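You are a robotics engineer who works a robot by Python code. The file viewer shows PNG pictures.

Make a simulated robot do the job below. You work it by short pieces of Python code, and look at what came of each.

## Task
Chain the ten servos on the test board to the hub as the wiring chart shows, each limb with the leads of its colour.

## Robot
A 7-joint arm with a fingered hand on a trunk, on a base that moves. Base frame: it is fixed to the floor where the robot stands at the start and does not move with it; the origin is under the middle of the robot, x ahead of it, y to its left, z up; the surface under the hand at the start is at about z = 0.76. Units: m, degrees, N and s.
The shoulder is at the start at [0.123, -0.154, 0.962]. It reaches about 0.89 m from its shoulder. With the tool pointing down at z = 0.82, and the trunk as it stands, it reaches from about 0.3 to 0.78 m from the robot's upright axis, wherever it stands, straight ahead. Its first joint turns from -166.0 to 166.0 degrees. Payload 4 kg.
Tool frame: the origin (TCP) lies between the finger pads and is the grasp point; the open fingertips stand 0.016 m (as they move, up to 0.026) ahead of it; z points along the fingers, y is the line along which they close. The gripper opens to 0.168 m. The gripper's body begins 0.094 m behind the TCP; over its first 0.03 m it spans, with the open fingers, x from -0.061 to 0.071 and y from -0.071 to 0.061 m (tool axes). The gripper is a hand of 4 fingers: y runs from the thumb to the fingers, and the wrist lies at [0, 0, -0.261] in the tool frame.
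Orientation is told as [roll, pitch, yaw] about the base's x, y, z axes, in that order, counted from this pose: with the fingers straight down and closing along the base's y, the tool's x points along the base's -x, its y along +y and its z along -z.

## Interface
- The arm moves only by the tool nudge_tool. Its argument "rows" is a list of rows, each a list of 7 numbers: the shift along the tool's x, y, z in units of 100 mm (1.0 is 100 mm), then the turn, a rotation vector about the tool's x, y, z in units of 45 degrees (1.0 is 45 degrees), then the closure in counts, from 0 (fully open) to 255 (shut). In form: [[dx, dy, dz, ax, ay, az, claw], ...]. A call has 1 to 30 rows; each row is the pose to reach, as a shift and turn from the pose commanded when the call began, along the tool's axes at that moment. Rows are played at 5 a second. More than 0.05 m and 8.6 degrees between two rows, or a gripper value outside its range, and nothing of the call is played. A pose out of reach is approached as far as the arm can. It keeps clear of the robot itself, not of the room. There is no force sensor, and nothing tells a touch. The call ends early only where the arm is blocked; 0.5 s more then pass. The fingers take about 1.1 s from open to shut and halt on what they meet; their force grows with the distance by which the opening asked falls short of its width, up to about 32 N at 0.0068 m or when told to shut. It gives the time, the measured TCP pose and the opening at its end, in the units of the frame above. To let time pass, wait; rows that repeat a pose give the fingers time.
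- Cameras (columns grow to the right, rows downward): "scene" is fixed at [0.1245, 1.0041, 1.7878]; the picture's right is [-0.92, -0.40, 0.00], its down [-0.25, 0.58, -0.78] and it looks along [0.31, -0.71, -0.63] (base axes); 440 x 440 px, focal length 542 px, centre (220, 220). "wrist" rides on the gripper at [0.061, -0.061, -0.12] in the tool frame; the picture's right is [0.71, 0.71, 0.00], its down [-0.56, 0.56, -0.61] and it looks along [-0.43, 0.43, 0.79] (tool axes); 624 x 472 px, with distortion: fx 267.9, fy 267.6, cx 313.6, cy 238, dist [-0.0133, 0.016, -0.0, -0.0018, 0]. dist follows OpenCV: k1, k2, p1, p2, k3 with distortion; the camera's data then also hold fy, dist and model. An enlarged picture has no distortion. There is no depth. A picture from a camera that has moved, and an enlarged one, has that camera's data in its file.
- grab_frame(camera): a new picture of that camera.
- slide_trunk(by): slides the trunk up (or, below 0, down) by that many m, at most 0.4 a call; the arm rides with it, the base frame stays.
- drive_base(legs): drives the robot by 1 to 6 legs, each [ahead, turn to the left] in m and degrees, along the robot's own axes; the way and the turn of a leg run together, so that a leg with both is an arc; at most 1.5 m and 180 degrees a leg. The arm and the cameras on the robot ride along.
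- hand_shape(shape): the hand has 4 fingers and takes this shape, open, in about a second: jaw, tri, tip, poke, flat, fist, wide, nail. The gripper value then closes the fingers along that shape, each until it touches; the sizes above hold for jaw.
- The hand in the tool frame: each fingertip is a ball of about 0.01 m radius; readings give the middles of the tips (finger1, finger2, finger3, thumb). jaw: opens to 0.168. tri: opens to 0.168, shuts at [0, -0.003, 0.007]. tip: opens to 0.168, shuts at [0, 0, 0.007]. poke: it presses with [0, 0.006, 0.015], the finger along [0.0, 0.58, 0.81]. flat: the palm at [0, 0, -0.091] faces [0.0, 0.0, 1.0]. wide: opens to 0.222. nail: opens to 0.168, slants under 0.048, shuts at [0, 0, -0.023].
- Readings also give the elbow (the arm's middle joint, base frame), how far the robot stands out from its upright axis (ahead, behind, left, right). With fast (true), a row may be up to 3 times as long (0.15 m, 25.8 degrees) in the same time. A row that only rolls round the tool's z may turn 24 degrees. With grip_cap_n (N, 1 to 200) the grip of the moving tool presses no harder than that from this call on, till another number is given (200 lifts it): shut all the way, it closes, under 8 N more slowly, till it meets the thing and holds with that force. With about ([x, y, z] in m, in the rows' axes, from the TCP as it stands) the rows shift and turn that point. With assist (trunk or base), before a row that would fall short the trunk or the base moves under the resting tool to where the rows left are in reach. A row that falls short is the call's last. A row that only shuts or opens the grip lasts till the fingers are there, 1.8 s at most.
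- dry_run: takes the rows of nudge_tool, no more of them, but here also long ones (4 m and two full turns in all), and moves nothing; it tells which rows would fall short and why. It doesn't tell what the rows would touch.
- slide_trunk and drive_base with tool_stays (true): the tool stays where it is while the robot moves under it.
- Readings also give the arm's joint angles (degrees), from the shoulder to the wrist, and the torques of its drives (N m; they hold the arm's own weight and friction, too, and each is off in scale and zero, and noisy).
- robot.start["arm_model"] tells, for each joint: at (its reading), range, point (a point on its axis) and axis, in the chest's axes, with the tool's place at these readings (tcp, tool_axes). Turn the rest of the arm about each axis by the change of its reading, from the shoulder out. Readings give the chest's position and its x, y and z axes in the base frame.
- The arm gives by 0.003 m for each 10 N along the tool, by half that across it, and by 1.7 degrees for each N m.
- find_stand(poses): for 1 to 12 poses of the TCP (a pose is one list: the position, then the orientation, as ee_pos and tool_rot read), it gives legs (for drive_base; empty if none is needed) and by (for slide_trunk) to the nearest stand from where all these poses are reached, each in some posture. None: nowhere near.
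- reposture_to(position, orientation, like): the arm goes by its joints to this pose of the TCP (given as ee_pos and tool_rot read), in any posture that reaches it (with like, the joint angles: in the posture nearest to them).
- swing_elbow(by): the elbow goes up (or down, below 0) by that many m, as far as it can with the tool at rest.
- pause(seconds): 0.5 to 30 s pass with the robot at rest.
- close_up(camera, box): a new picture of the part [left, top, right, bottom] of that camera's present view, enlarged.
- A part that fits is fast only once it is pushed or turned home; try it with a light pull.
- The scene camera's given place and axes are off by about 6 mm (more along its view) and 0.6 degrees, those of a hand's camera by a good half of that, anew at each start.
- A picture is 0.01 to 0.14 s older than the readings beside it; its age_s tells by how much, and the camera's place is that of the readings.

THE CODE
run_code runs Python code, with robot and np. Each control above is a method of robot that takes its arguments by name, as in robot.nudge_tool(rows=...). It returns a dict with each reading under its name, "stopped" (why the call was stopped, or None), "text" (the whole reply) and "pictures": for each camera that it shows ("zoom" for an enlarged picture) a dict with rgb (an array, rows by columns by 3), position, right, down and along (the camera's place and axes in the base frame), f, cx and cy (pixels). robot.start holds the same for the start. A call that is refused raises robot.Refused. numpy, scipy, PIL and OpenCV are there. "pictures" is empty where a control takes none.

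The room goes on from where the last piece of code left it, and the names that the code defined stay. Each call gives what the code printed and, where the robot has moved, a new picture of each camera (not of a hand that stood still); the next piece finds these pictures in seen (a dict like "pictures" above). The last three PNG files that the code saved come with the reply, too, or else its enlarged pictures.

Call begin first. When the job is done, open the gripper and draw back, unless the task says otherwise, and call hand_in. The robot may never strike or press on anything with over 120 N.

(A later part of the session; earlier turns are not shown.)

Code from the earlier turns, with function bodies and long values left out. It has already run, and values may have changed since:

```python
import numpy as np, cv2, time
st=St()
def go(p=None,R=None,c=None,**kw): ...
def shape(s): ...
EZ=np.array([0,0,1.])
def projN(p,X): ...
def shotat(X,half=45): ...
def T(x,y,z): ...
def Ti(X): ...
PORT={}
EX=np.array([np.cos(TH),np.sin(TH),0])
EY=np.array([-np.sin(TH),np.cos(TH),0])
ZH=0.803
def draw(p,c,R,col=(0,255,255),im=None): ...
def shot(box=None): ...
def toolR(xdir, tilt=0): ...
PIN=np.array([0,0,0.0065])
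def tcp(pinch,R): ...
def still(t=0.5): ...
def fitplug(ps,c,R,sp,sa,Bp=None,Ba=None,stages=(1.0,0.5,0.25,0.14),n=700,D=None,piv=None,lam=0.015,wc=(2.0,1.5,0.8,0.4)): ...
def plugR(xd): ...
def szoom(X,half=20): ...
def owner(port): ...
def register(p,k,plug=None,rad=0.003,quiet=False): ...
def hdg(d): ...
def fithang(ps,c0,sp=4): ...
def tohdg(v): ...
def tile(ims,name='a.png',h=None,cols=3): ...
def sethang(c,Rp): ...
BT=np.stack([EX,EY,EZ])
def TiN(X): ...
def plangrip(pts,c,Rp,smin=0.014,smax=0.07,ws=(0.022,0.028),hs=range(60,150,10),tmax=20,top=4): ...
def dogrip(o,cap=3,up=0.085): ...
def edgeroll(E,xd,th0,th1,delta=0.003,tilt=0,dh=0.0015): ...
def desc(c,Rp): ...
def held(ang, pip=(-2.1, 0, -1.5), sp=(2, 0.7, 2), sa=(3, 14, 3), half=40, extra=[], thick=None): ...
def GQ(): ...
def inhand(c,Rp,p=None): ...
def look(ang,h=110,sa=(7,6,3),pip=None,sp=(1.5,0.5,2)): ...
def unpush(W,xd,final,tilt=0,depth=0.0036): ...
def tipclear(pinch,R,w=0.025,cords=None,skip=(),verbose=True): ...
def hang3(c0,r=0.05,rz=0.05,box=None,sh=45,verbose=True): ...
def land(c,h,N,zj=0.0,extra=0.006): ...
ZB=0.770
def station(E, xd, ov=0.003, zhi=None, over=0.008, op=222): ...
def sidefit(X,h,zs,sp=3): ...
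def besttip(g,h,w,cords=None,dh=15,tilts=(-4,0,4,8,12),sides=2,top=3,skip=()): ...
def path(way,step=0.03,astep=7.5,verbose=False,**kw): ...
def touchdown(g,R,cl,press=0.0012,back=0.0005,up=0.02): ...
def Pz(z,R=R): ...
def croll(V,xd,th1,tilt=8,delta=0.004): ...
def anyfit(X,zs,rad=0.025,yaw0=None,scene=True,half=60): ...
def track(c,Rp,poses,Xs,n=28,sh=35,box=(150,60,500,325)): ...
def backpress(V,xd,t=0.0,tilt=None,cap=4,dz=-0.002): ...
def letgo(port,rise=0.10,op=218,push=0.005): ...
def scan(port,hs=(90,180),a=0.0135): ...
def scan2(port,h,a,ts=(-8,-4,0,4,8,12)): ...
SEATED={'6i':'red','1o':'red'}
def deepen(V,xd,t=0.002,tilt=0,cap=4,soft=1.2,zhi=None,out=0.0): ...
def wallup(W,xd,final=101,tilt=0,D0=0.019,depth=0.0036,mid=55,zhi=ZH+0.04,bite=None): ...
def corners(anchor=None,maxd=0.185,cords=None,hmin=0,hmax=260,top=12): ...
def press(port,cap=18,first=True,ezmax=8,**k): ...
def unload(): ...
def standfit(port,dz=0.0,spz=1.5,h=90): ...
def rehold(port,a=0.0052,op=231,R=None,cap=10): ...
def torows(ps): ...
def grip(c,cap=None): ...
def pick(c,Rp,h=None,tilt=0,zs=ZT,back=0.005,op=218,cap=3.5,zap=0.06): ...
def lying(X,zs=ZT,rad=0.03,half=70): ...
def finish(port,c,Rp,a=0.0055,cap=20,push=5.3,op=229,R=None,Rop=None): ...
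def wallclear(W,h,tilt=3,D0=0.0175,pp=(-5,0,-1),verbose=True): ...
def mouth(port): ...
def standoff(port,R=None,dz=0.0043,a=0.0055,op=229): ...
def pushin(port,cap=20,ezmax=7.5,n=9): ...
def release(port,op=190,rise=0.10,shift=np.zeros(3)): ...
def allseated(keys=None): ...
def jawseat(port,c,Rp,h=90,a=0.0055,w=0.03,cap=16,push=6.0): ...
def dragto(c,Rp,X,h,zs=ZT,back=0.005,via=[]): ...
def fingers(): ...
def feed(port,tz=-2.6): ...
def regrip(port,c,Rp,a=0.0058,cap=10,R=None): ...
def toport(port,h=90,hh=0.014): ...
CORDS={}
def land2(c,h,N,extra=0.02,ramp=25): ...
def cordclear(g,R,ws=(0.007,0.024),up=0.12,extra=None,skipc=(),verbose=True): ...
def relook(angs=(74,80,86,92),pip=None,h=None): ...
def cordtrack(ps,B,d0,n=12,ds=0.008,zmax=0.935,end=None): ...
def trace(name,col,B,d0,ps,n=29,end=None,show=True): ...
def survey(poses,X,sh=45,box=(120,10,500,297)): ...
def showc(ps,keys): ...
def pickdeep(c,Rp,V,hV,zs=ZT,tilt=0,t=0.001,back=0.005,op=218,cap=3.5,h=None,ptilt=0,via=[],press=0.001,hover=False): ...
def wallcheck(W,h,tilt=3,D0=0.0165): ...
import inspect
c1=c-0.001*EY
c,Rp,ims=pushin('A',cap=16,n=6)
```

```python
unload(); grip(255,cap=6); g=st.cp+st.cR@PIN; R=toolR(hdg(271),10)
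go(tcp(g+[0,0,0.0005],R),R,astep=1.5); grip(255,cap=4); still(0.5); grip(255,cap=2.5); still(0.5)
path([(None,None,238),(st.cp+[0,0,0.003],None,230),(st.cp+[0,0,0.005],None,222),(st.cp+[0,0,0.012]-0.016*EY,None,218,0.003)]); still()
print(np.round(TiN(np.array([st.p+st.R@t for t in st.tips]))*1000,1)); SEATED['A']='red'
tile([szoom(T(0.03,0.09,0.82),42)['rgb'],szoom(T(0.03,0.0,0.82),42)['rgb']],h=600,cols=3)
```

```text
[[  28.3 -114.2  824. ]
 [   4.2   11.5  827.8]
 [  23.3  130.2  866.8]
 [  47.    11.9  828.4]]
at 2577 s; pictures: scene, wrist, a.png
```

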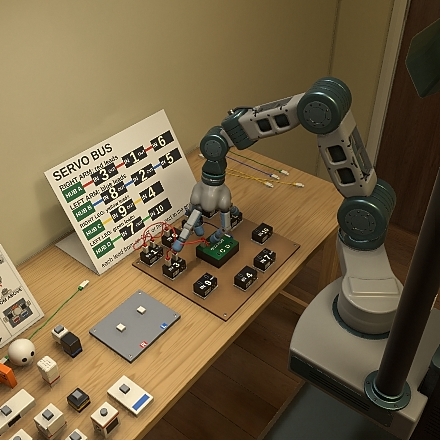

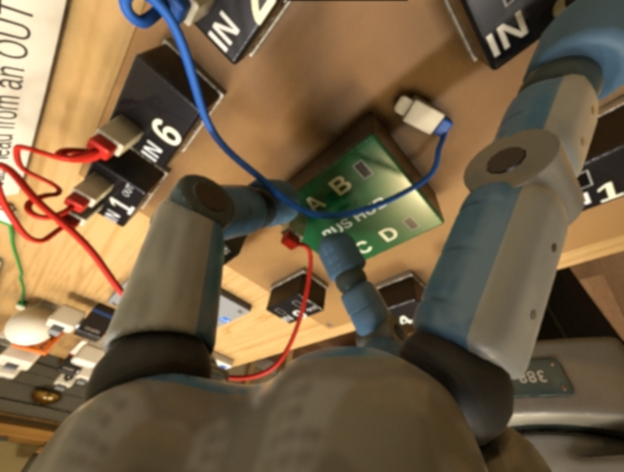

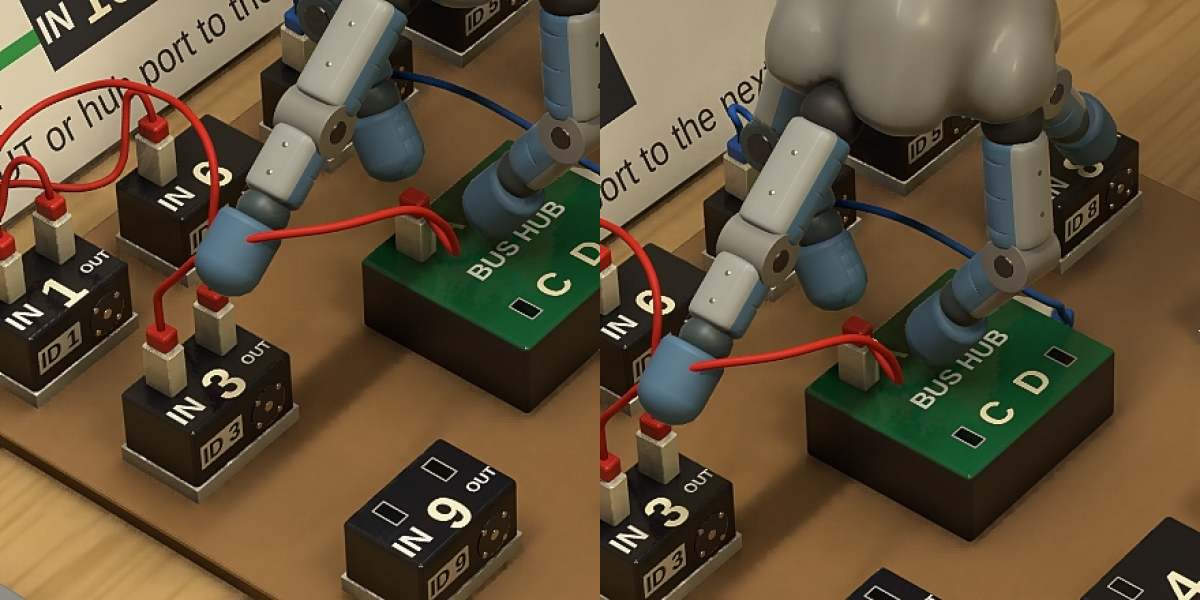

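```python
g=st.cp+st.cR@PIN-0.007*EY; R=toolR(hdg(271),2)
tipclear(g,R,0.02)
go(tcp(g,R),R,astep=2,step=0.003); still(); a=szoom(T(0.03,0.09,0.82),42)['rgb']
grip(255,cap=7); still(0.8)
print(np.round(TiN(np.array([st.p+st.R@t for t in st.tips]))*1000,1))
tile([a,szoom(T(0.03,0.09,0.82),42)['rgb']],h=600,cols=3)
```

```text
clear f1,f2,f3,th [[29.1, 14.4, 20.4, 15.4], [20.5, 14.4, 13.0, 15.4], [13.4, 14.4, 11.4, 15.4]]
[[  29.6 -102.9  830.5]
 [  20.9    3.2  827.5]
 [  24.9  110.8  836.9]
 [  35.5    4.1  828. ]]
at 2581 s; pictures: scene, wrist, a.png
```

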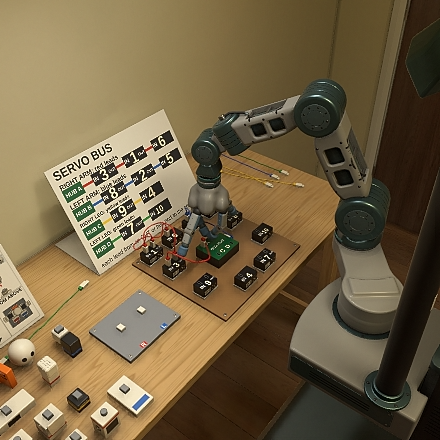

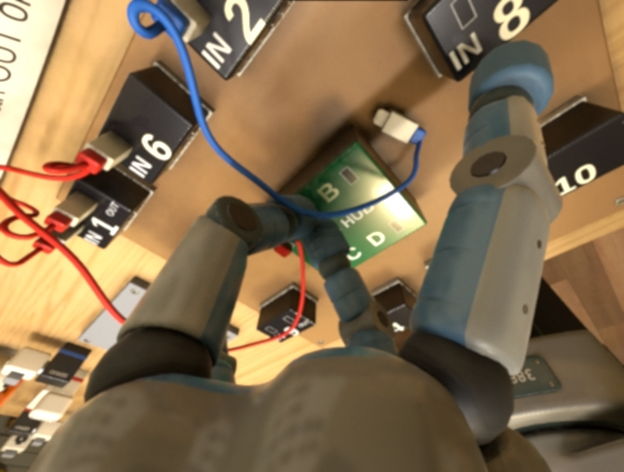

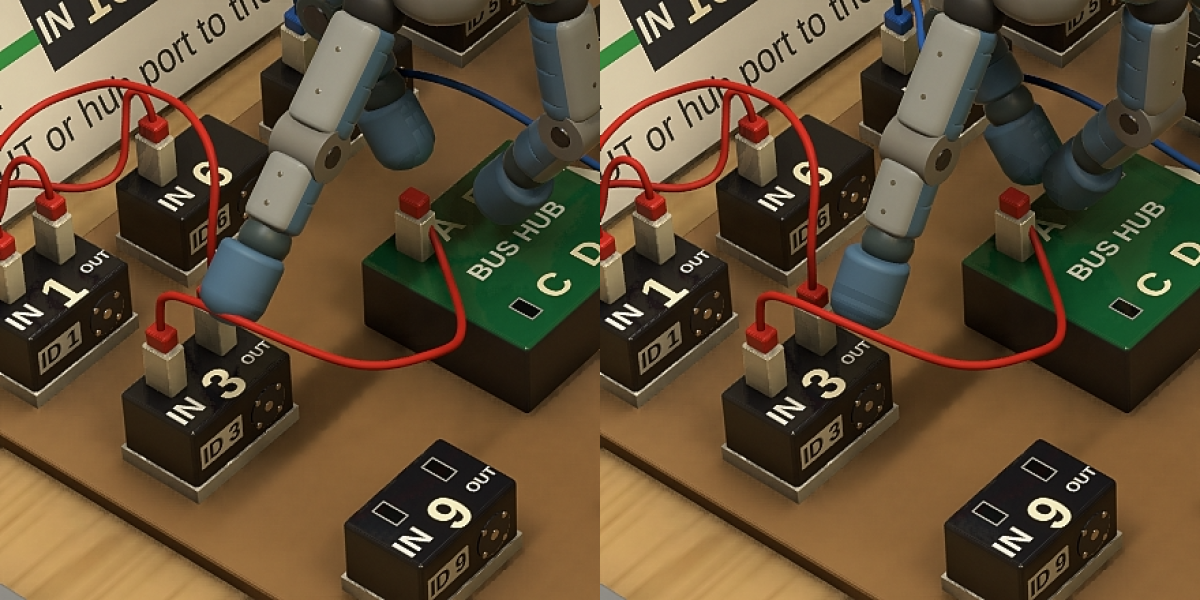

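```python
path([(st.cp+[0,0,0.03],None,255,0.005)]); z=szoom(T(0.03,0.06,0.82),50)['rgb']
path([(st.cp+[0,0,0.09],None,255,0.012)]); grip(190); still()
ims=allseated(); print(SEATED)
tile([z,szoom(T(0.04,0.0,0.81),75)['rgb']]+ims,h=380,cols=5)
```

```text
6i seat dz -0.4 tilt [-0.4 -0.4  0.5] fit 1.53 0.8
1o seat dz -0.1 tilt [-0.8 -1.1  1.6] fit 1.41 0.75
2o seat dz 0.1 tilt [-1.1 -1.5  1. ] fit 1.21 0.77
5i seat dz -0.1 tilt [-0.1 -1.9  1.6] fit 1.39 0.76
2i seat dz -0.1 tilt [-0.1 -4.4  4.6] fit 1.48 0.7
1i seat dz -0.1 tilt [-0.6  0.3 -1.6] fit 1.27 0.85
3o seat dz -0.6 tilt [-2.  -1.3  1. ] fit 1.22 0.66
3i seat dz -0.7 tilt [-1.5 -1.2  1.2] fit 1.45 0.8
A seat dz -0.5 tilt [-0.4 -0.8  1.3] fit 1.15 0.62
{'6i': 'red', '1o': 'red', '2o': 'blue', '5i': 'blue', '2i': 'blue', '1i': 'red', '3o': 'red', '3i': 'red', 'A': 'red'}
at 2586 s; pictures: scene, wrist, a.png
```

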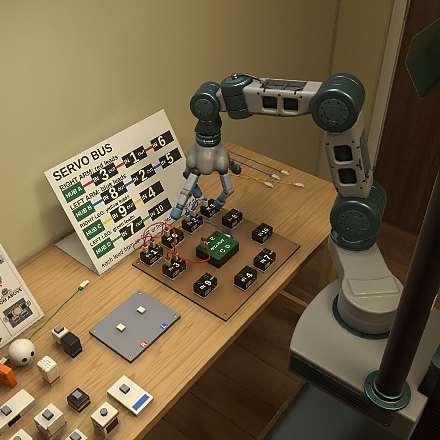

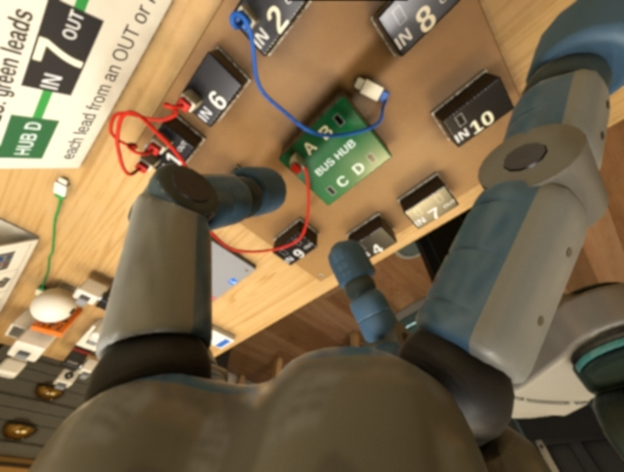

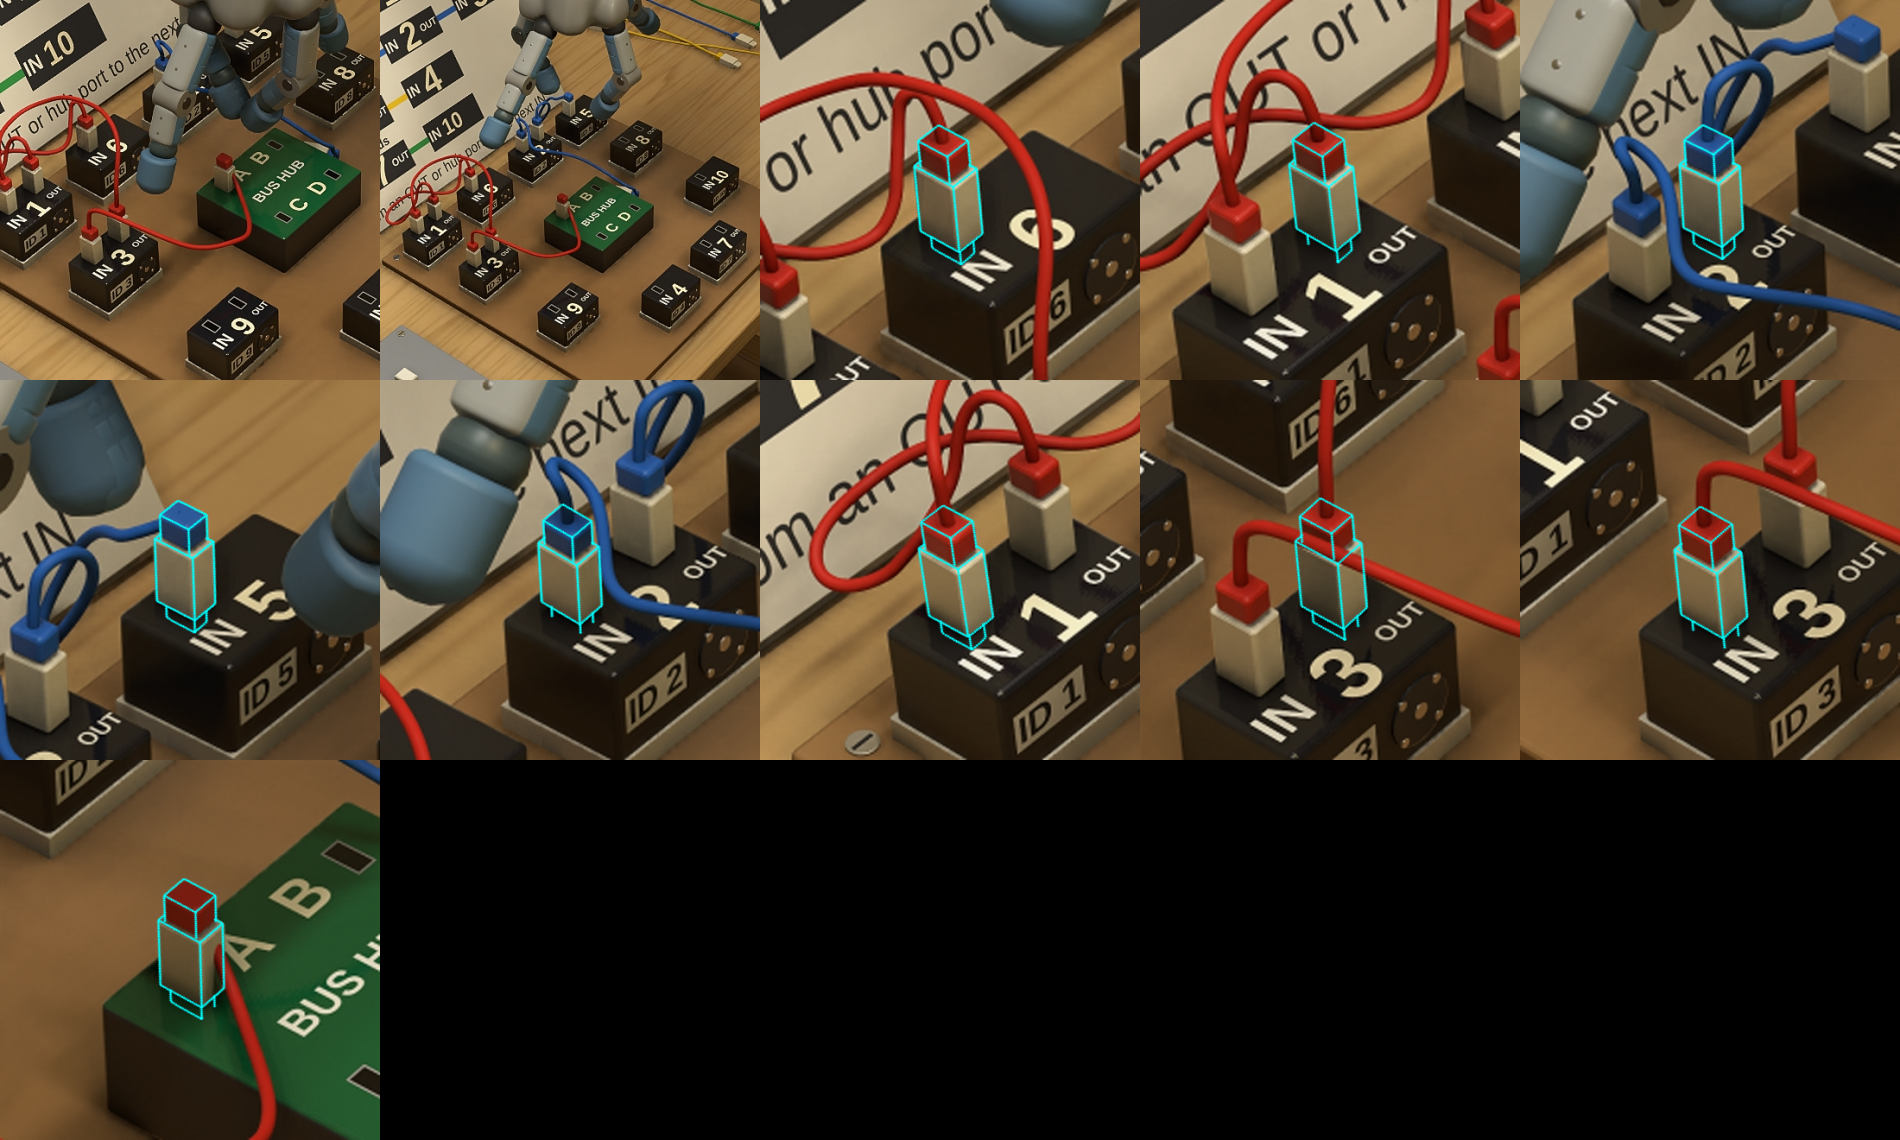

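```python
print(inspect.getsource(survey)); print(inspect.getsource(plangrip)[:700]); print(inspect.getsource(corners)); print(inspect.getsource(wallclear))
st.col='blue'
go(T(0.06,-0.01,0.915),toolR(hdg(268),0),150,step=0.015); still()
c,Rp,ims=standfit('2i',0.0,1.5,270); c,Rp,ims2=standfit('2o',0.0,1.5,270)
tile(ims+ims2,h=500,cols=2)
```

```text
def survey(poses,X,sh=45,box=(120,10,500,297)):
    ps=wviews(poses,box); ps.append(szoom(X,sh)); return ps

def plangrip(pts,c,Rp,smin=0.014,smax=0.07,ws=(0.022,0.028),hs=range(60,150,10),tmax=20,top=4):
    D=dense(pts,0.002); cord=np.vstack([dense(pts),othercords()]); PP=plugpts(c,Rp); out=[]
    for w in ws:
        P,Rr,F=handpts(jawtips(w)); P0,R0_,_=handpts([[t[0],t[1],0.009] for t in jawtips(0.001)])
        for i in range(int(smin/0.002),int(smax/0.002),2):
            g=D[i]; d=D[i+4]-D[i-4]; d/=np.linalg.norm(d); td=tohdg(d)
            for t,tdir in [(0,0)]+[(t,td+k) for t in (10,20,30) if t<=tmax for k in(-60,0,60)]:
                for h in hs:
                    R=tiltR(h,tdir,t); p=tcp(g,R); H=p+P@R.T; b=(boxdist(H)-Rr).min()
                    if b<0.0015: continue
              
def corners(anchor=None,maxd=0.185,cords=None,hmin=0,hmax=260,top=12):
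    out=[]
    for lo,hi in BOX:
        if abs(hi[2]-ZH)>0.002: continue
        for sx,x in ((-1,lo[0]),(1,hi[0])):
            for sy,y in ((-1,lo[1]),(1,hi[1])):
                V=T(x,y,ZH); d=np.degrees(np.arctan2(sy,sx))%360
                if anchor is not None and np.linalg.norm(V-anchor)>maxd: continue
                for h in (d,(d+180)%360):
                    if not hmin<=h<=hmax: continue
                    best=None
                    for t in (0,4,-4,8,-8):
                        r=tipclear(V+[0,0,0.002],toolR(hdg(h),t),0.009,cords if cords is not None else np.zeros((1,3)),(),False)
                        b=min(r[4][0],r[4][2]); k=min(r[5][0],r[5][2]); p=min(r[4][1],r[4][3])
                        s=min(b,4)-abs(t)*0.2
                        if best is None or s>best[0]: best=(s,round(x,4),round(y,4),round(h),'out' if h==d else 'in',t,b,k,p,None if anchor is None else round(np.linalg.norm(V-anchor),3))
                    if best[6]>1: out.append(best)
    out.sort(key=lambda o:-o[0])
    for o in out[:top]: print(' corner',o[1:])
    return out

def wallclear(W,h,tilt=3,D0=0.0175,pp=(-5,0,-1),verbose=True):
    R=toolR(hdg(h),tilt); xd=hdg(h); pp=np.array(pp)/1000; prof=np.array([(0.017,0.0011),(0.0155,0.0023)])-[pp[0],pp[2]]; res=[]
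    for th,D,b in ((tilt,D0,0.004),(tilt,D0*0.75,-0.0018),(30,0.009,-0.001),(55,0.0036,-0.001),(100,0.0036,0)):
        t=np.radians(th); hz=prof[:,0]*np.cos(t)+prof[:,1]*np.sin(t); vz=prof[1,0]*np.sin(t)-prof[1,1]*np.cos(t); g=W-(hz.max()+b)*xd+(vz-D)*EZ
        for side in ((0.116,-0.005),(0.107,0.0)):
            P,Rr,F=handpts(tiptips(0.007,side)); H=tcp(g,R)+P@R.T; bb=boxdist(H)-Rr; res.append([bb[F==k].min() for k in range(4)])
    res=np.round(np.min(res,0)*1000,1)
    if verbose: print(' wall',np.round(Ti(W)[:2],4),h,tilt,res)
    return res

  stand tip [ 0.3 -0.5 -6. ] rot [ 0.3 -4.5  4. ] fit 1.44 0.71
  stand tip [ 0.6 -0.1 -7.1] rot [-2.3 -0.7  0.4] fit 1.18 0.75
at 2587 s; pictures: scene, wrist, a.png
```

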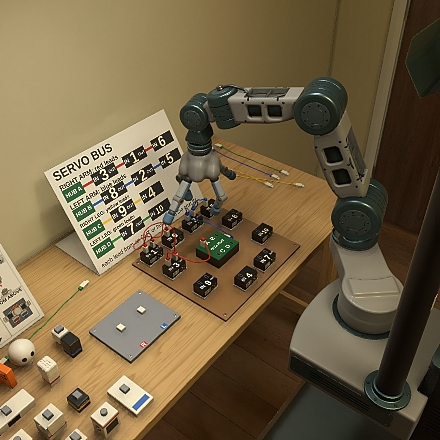

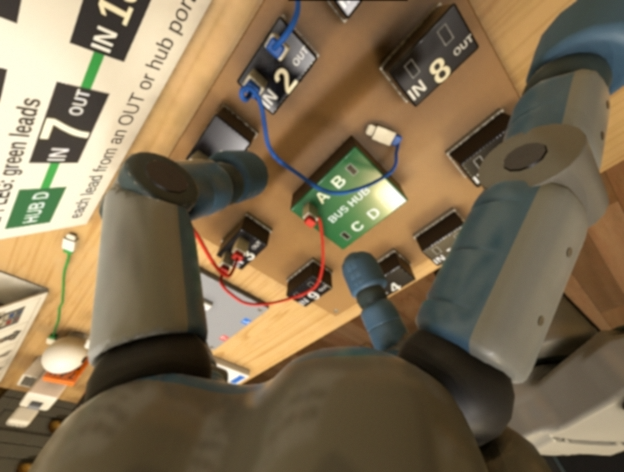

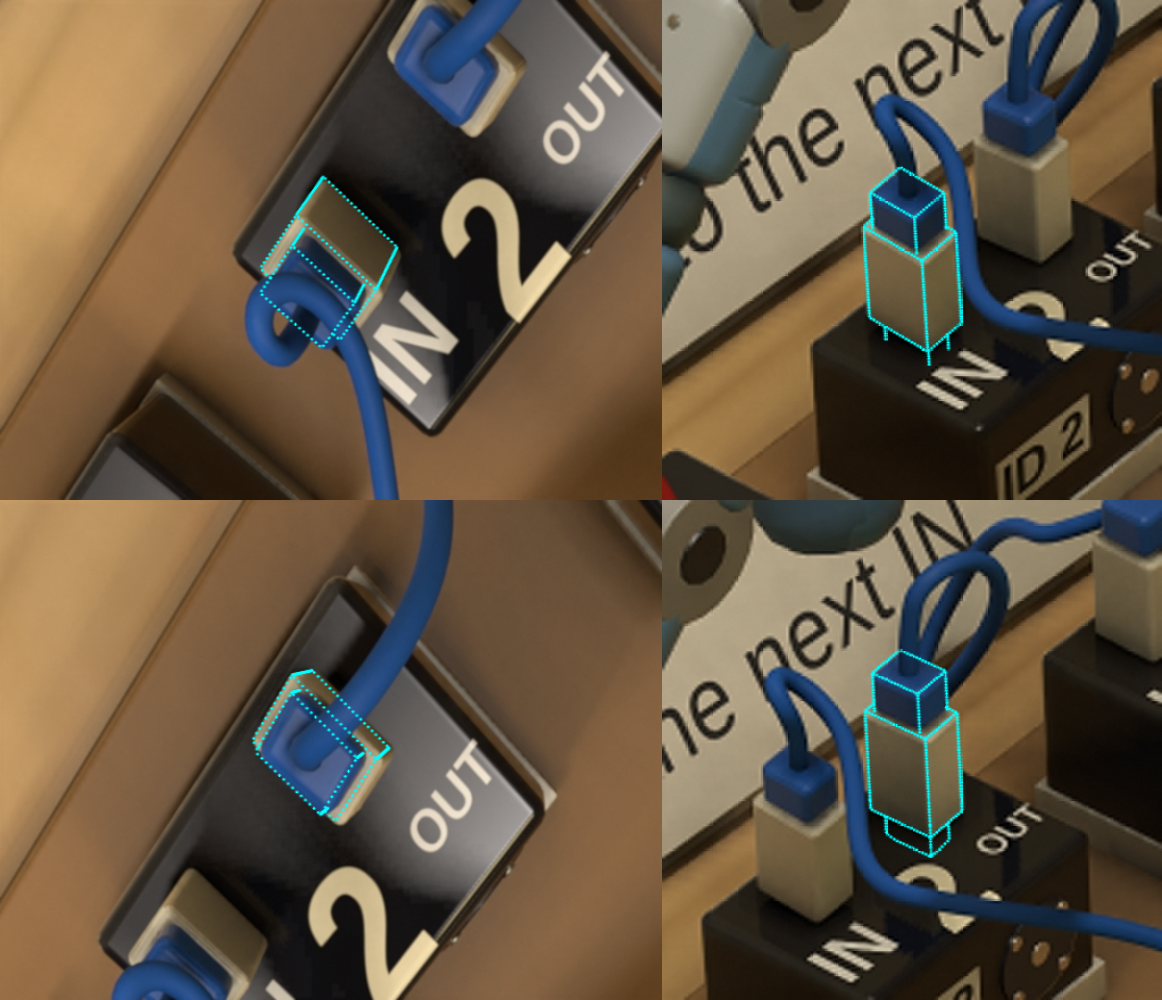

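```python
go(st.cp+[0,0,0.04]); shape('jaw'); grip(150)
go(T(0.01,-0.03,0.93),toolR(hdg(180),0),150,step=0.02); still()
c,Rp,ims=lying(T(0.0186,-0.0666,ZB),ZB); print(np.round(Ti(c),4),tohdg(Rp[:,0]))
tile(ims+[shot()['rgb']],h=500,cols=2)
```

```text
plug at [ 0.0177 -0.0661  0.774 ] heading in table frame 21.8 fit 0.83 1.78 0.91
[ 0.0177 -0.0661  0.774 ] 21.75086166422287
at 2595 s; pictures: scene, wrist, a.png
```

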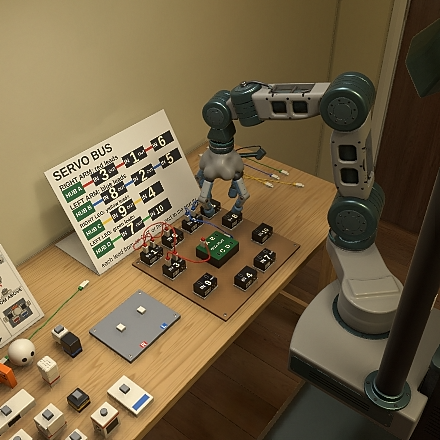

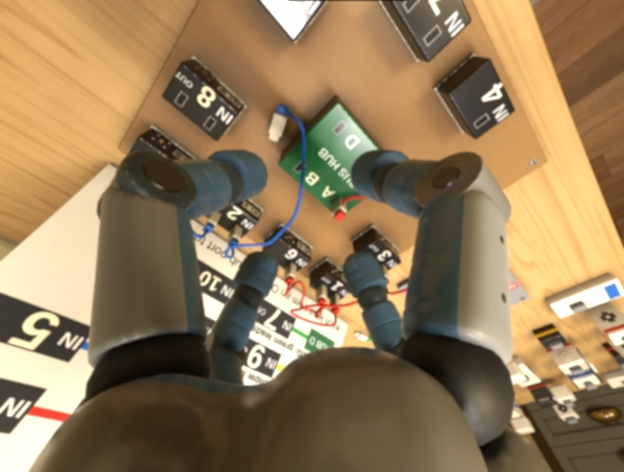

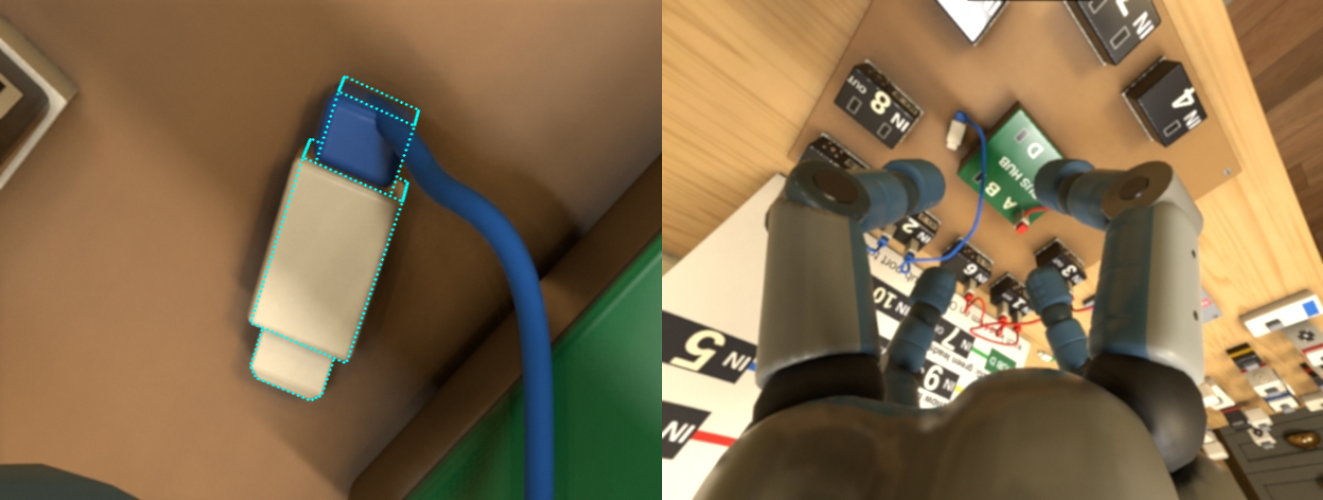

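```python
cL,RL=c,Rp
ps=survey([(T(0.02,0.03,0.93),180),(T(0.04,-0.01,0.93),260),(T(0.05,-0.06,0.93),120)],T(0.04,0.02,0.82),60)
B=c-0.014*Rp[:,0]
pts=trace('B2','blue',B,0.5*EY+EZ,ps,n=29,end=PORT['2i']+[0,0,0.027])
trace('R1','red',PORT['A']+[0,0,0.024],-EX-EZ,ps,n=29,end=PORT['3i']+[0,0,0.027])
tile(showc(ps,['B2','R1']),h=520,cols=2)
```

```text
B2 1.5 [[5, -71, 774], [-2, -58, 793], [3, -44, 811], [16, -32, 827], [31, -20, 842], [51, -11, 848], [74, -6, 844], [97, -6, 841], [115, -22, 842], [132, -29, 834]]
R1 -1.42 [[26, 28, 827], [32, 36, 808], [39, 38, 789], [46, 40, 770], [53, 59, 761], [64, 75, 775], [79, 88, 789], [85, 106, 800], [69, 123, 803], [55, 123, 819]]
at 2604 s; pictures: scene, wrist, a.png
```

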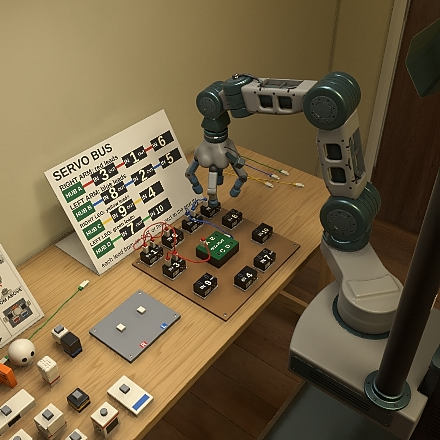

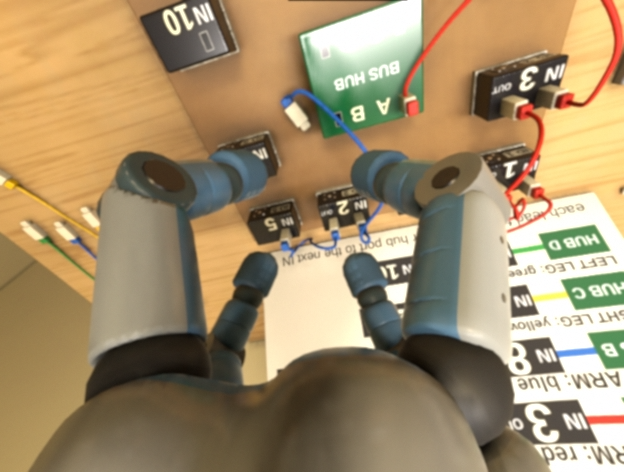

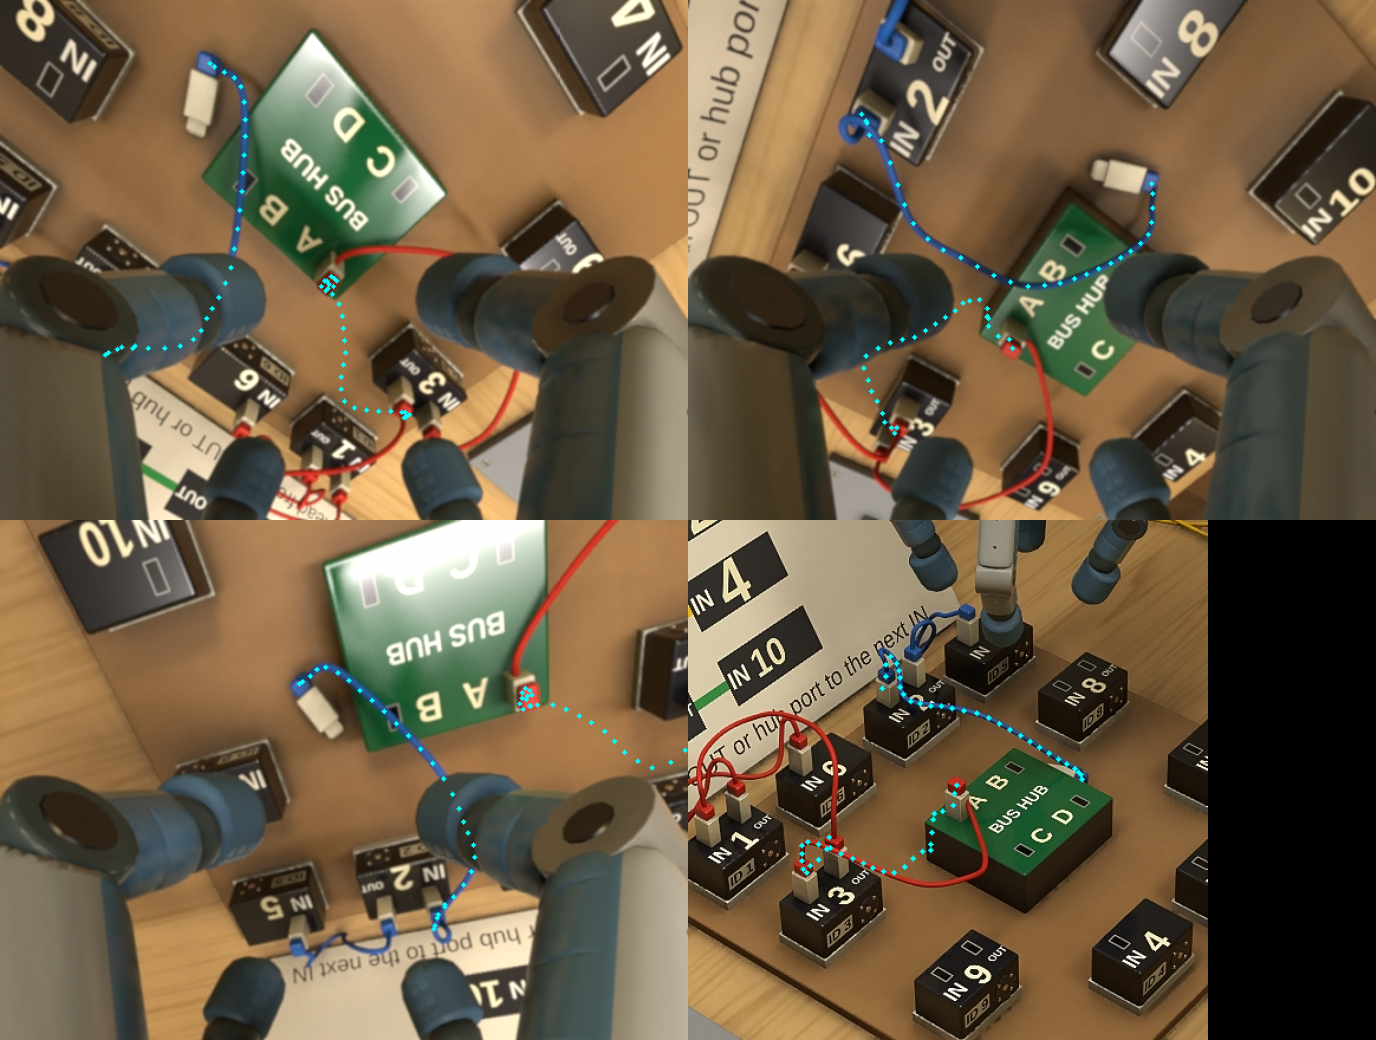

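```python
trace('R1','red',PORT['3i']+[0,0,0.027],EZ,ps,n=29,end=PORT['A']+[0,0,0.022])
B2=CORDS.pop('B2')
out=plangrip(B2,cL,RL,smin=0.03,smax=0.08,hs=range(90,270,10),tmax=30,top=6); CORDS['B2']=B2
tile(showc(ps,['R1']),h=520,cols=2)
```

```text
R1 1.69 [[52, 139, 830], [44, 126, 841], [26, 133, 850], [6, 133, 852], [-14, 123, 844], [-30, 106, 837], [-35, 84, 831], [-25, 64, 826], [-14, 52, 812], [4, 36, 809]]
score -14.8 s 58 h 90 tdir 0 tilt 0 w 0.028 box 4.6 cord 4.2 align 47 [ 0.0083 -0.0392  0.8178]
score -14.8 s 58 h 180 tdir 0 tilt 0 w 0.028 box 4.6 cord 4.2 align 47 [ 0.0083 -0.0392  0.8178]
score -15.5 s 58 h 90 tdir 44 tilt 10 w 0.028 box 1.6 cord 3.8 align 37 [ 0.0083 -0.0392  0.8178]
score -15.5 s 58 h 180 tdir 44 tilt 10 w 0.028 box 1.6 cord 3.8 align 37 [ 0.0083 -0.0392  0.8178]
score -16.3 s 58 h 170 tdir 0 tilt 0 w 0.028 box 4.6 cord 3.3 align 47 [ 0.0083 -0.0392  0.8178]
score -16.3 s 58 h 260 tdir 0 tilt 0 w 0.028 box 4.6 cord 3.3 align 47 [ 0.0083 -0.0392  0.8178]
at 2604 s; pictures: a.png
```

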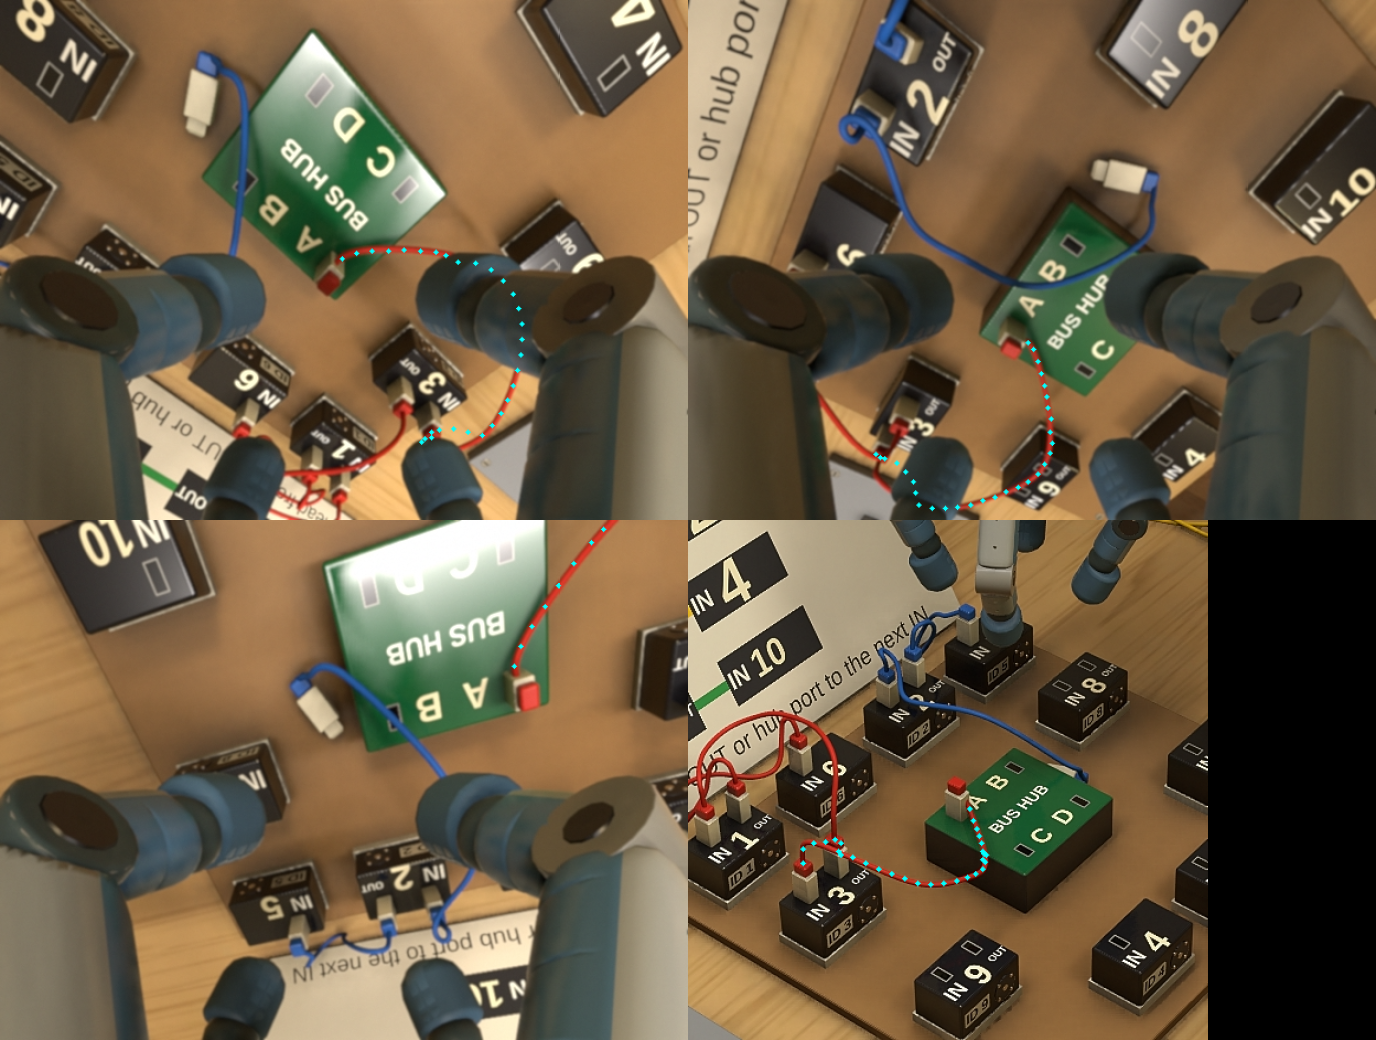

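```python
o=[x for x in out if x[2]==180 and x[4]==0][0]; print(o[:9])
im=dogrip(o,cap=3)
path([(st.cp+[0,0,0.02]-0.010*EY,None,255,0.005),(st.cp+[0,0,0.05]-0.025*EY,None,255,0.008),(st.cp+[0,0,0.10]-0.035*EY+0.02*EX,None,255,0.008)]); still(1.5)
print(np.round(Ti(st.p),4),st.w)
tile([im['rgb'],szoom(st.p-[0,0,0.05],45)['rgb']],h=520,cols=2)
```

```text
(np.float64(-14.841040079649755), 58, 180, 0, 0, 0.028, np.float64(4.6), np.float64(4.2), 47)
grip 0.0001 [[10.4, -0.2, 9.9], [0.9, 12.1, 9.4], [-10.7, 1.0, 11.2], [0.0, -9.1, 10.0]] [-1.6  1.4  0.7]
[ 0.0269 -0.0729  0.9247] 0.0001
at 2618 s; pictures: scene, wrist, a.png
```

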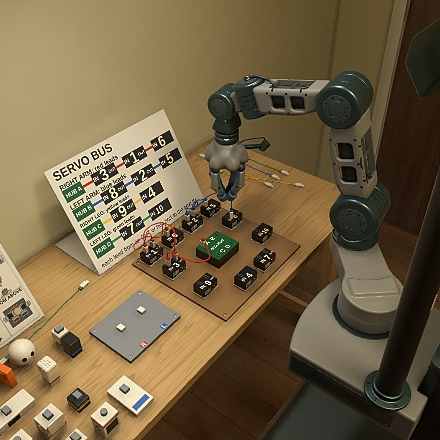

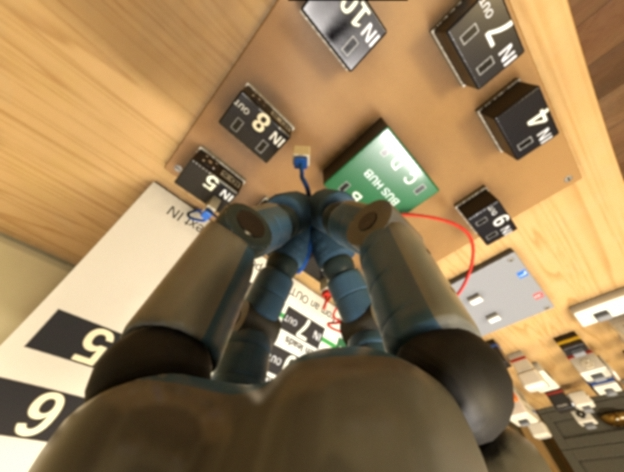

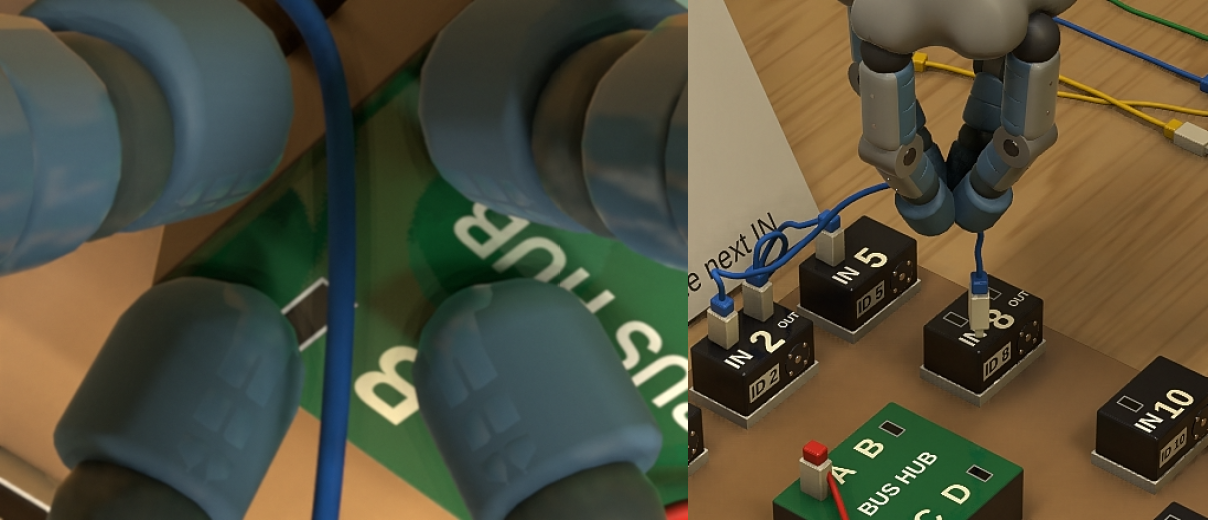

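```python
c,Rp,h,ims=hang3(st.p-[0,0,0.08],r=0.035,rz=0.03)
print(np.round(Ti(st.p),4), np.round(BT@Rp[:,0],3))
go(None,toolR(hdg(200)),astep=3); still(1.5)
c,Rp,h,ims2=hang3(c,r=0.02,rz=0.01); print(np.round(BT@Rp[:,0],3))
tile(ims+ims2,h=400,cols=4)
```

```text
hanging at [ 0.0207 -0.0891  0.8417] face normal 44.0 down 89 fit 2.2
[ 0.0269 -0.0729  0.9247] [ 0.015  0.018 -1.   ]
hanging at [ 0.0269 -0.0918  0.8412] face normal 44.8 down 88 fit 2.19
[ 0.005  0.033 -0.999]
at 2622 s; pictures: scene, wrist, a.png
```

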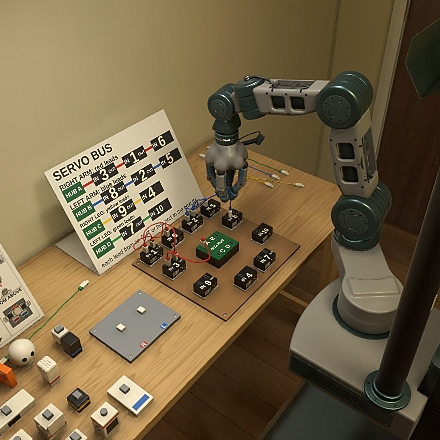

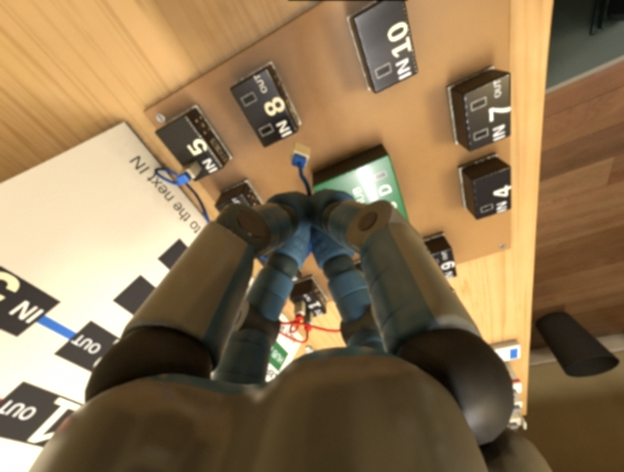

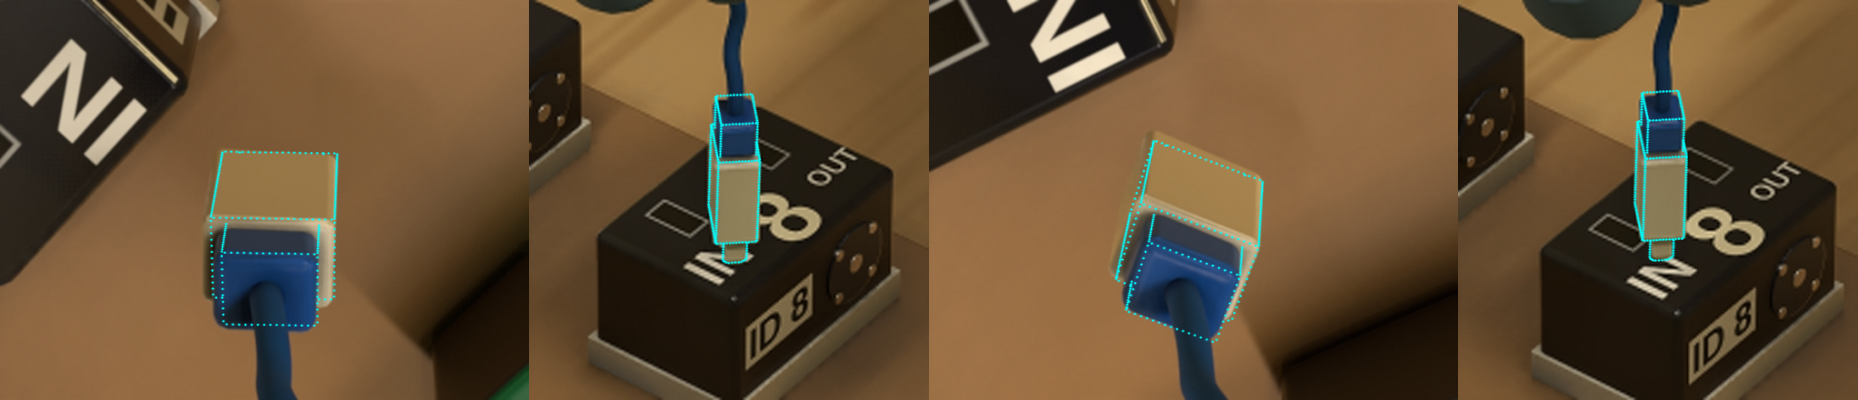

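```python
def hangsq(c,W,n,beyond=0.007,zc=-0.003):
    # W point on top edge of wall, n outward normal
    off=st.cp-c; P=lambda d,z: W+n*(0.004+d)+[0,0,z]+off
    path([(np.r_[P(0.013,0)[:2],st.cp[2]],None,255,0.008),(None,None,255),(P(0.013,zc),None,255,0.007),(None,None,255),(P(0,zc),None,255,0.002),(P(-beyond,zc),None,255,0.002)]); still(1.5)
    path([(P(-beyond,zc-0.004),None,255,0.002),(P(-beyond,zc+0.002),None,255,0.002),(P(-beyond,zc),None,255,0.002)]); still(1.0)
    z=shotat(W+n*0.004,25)
    path([(P(0,zc),None,255,0.001),(P(0.005,zc),None,255,0.001),(P(0.005,0.028),None,255,0.005)]); still(1.0)
    c1=st.cp-off; ps=[shotat(c1,22),szoom(c1,14)]; c,Rp,h=fithang(ps,c1,3); return c,Rp,h,[z['rgb']]+[draw(p,c,Rp) for p in ps]
c,Rp,h,ims=hangsq(c,T(0.044,-0.0985,ZH),EY)
tile(ims,h=400,cols=4)
```

```text
hanging at [ 0.0436 -0.0873  0.8296] face normal 89.7 down 89 fit 2.08
at 2637 s; pictures: scene, wrist, a.png
```

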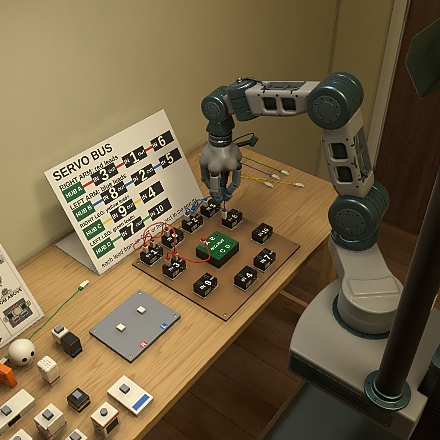

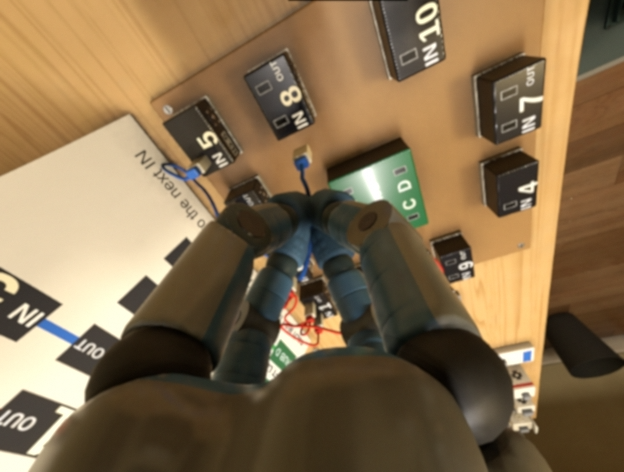

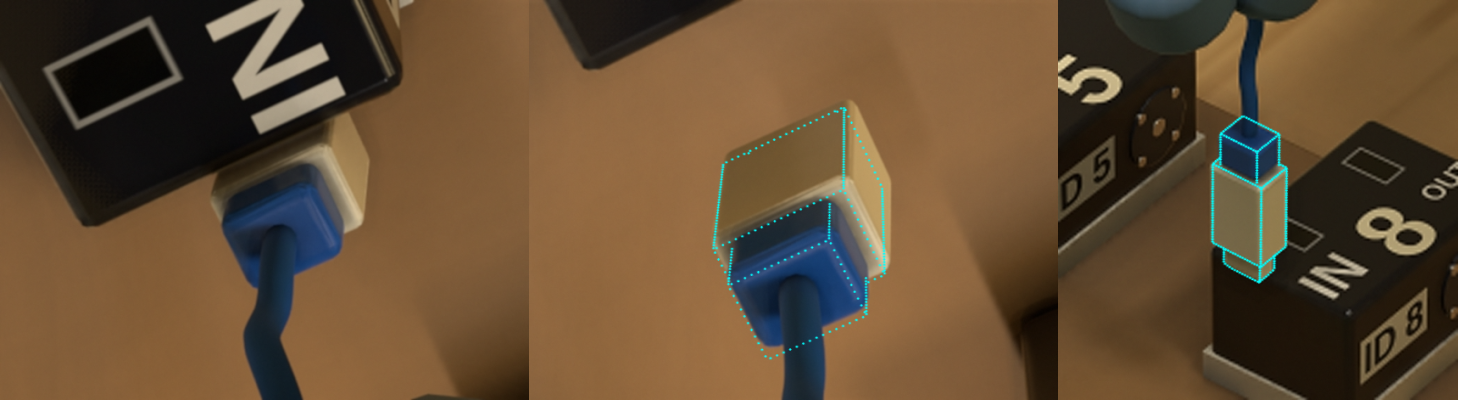

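```python
def hmeas(port,sp=1.5,sa=(3,2,2)):
    c0=st.p-st.off; R0=plugR(hdg(90))
    p=register(shotat(c0-[0,0,0.006],30),owner(port),(c0,R0),quiet=True); ps=[p,szoom(c0-[0,0,0.004],14)]
    c,Rp,s_,x=fitplug(ps,c0,R0,[sp]*3,list(sa),stages=(0.7,0.4,0.2,0.14))
    st.off=st.p-c; st.e=(Ti(c+0.017*Rp[:,0])-Ti(PORT[port]))*1000; A=BT@Rp; st.lean=np.degrees(A[:2,0]); st.yawerr=np.degrees(np.arctan(A[1,1]/A[0,1])); st.m=(p,c,Rp)
    print('  hang tip',np.round(st.e,1),'lean',np.round(st.lean,1),'yaw %.1f'%st.yawerr,'fit %.2f %.2f'%(s_,st.cc),'err',np.round(BT@(st.p-st.cp)*1000,1))
    out=[]
    for q in ps:
        im=draw(q,c,Rp); pts=projN(q,np.array([PORT[port]+a*0.0058*EX+b*0.0034*EY for a,b in((1,1),(1,-1),(-1,-1),(-1,1))]))
        for u,v in pts: cv2.circle(im,(int(u),int(v)),2,(255,0,255),-1)
        out.append(im)
    return out
st.off=st.p-c
go(PORT['8o']+[0,0,0.017+0.008]+st.off-(st.p-st.cp),step=0.005); still(1.5)
ims=hmeas('8o',3); ims=hmeas('8o')
tile(ims+[szoom(T(0.08,-0.09,0.84),45)['rgb']],h=480,cols=4)
```

```text
hang tip [-0.7  0.4  8.5] lean [-0.6 -0.7] yaw -0.2 fit 1.30 0.60 err [-2.2  0.   0.3]
  hang tip [-0.7  0.5  8.5] lean [-0.6 -0.7] yaw -0.1 fit 1.29 0.63 err [-2.2  0.   0.3]
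at 2641 s; pictures: scene, wrist, a.png
```

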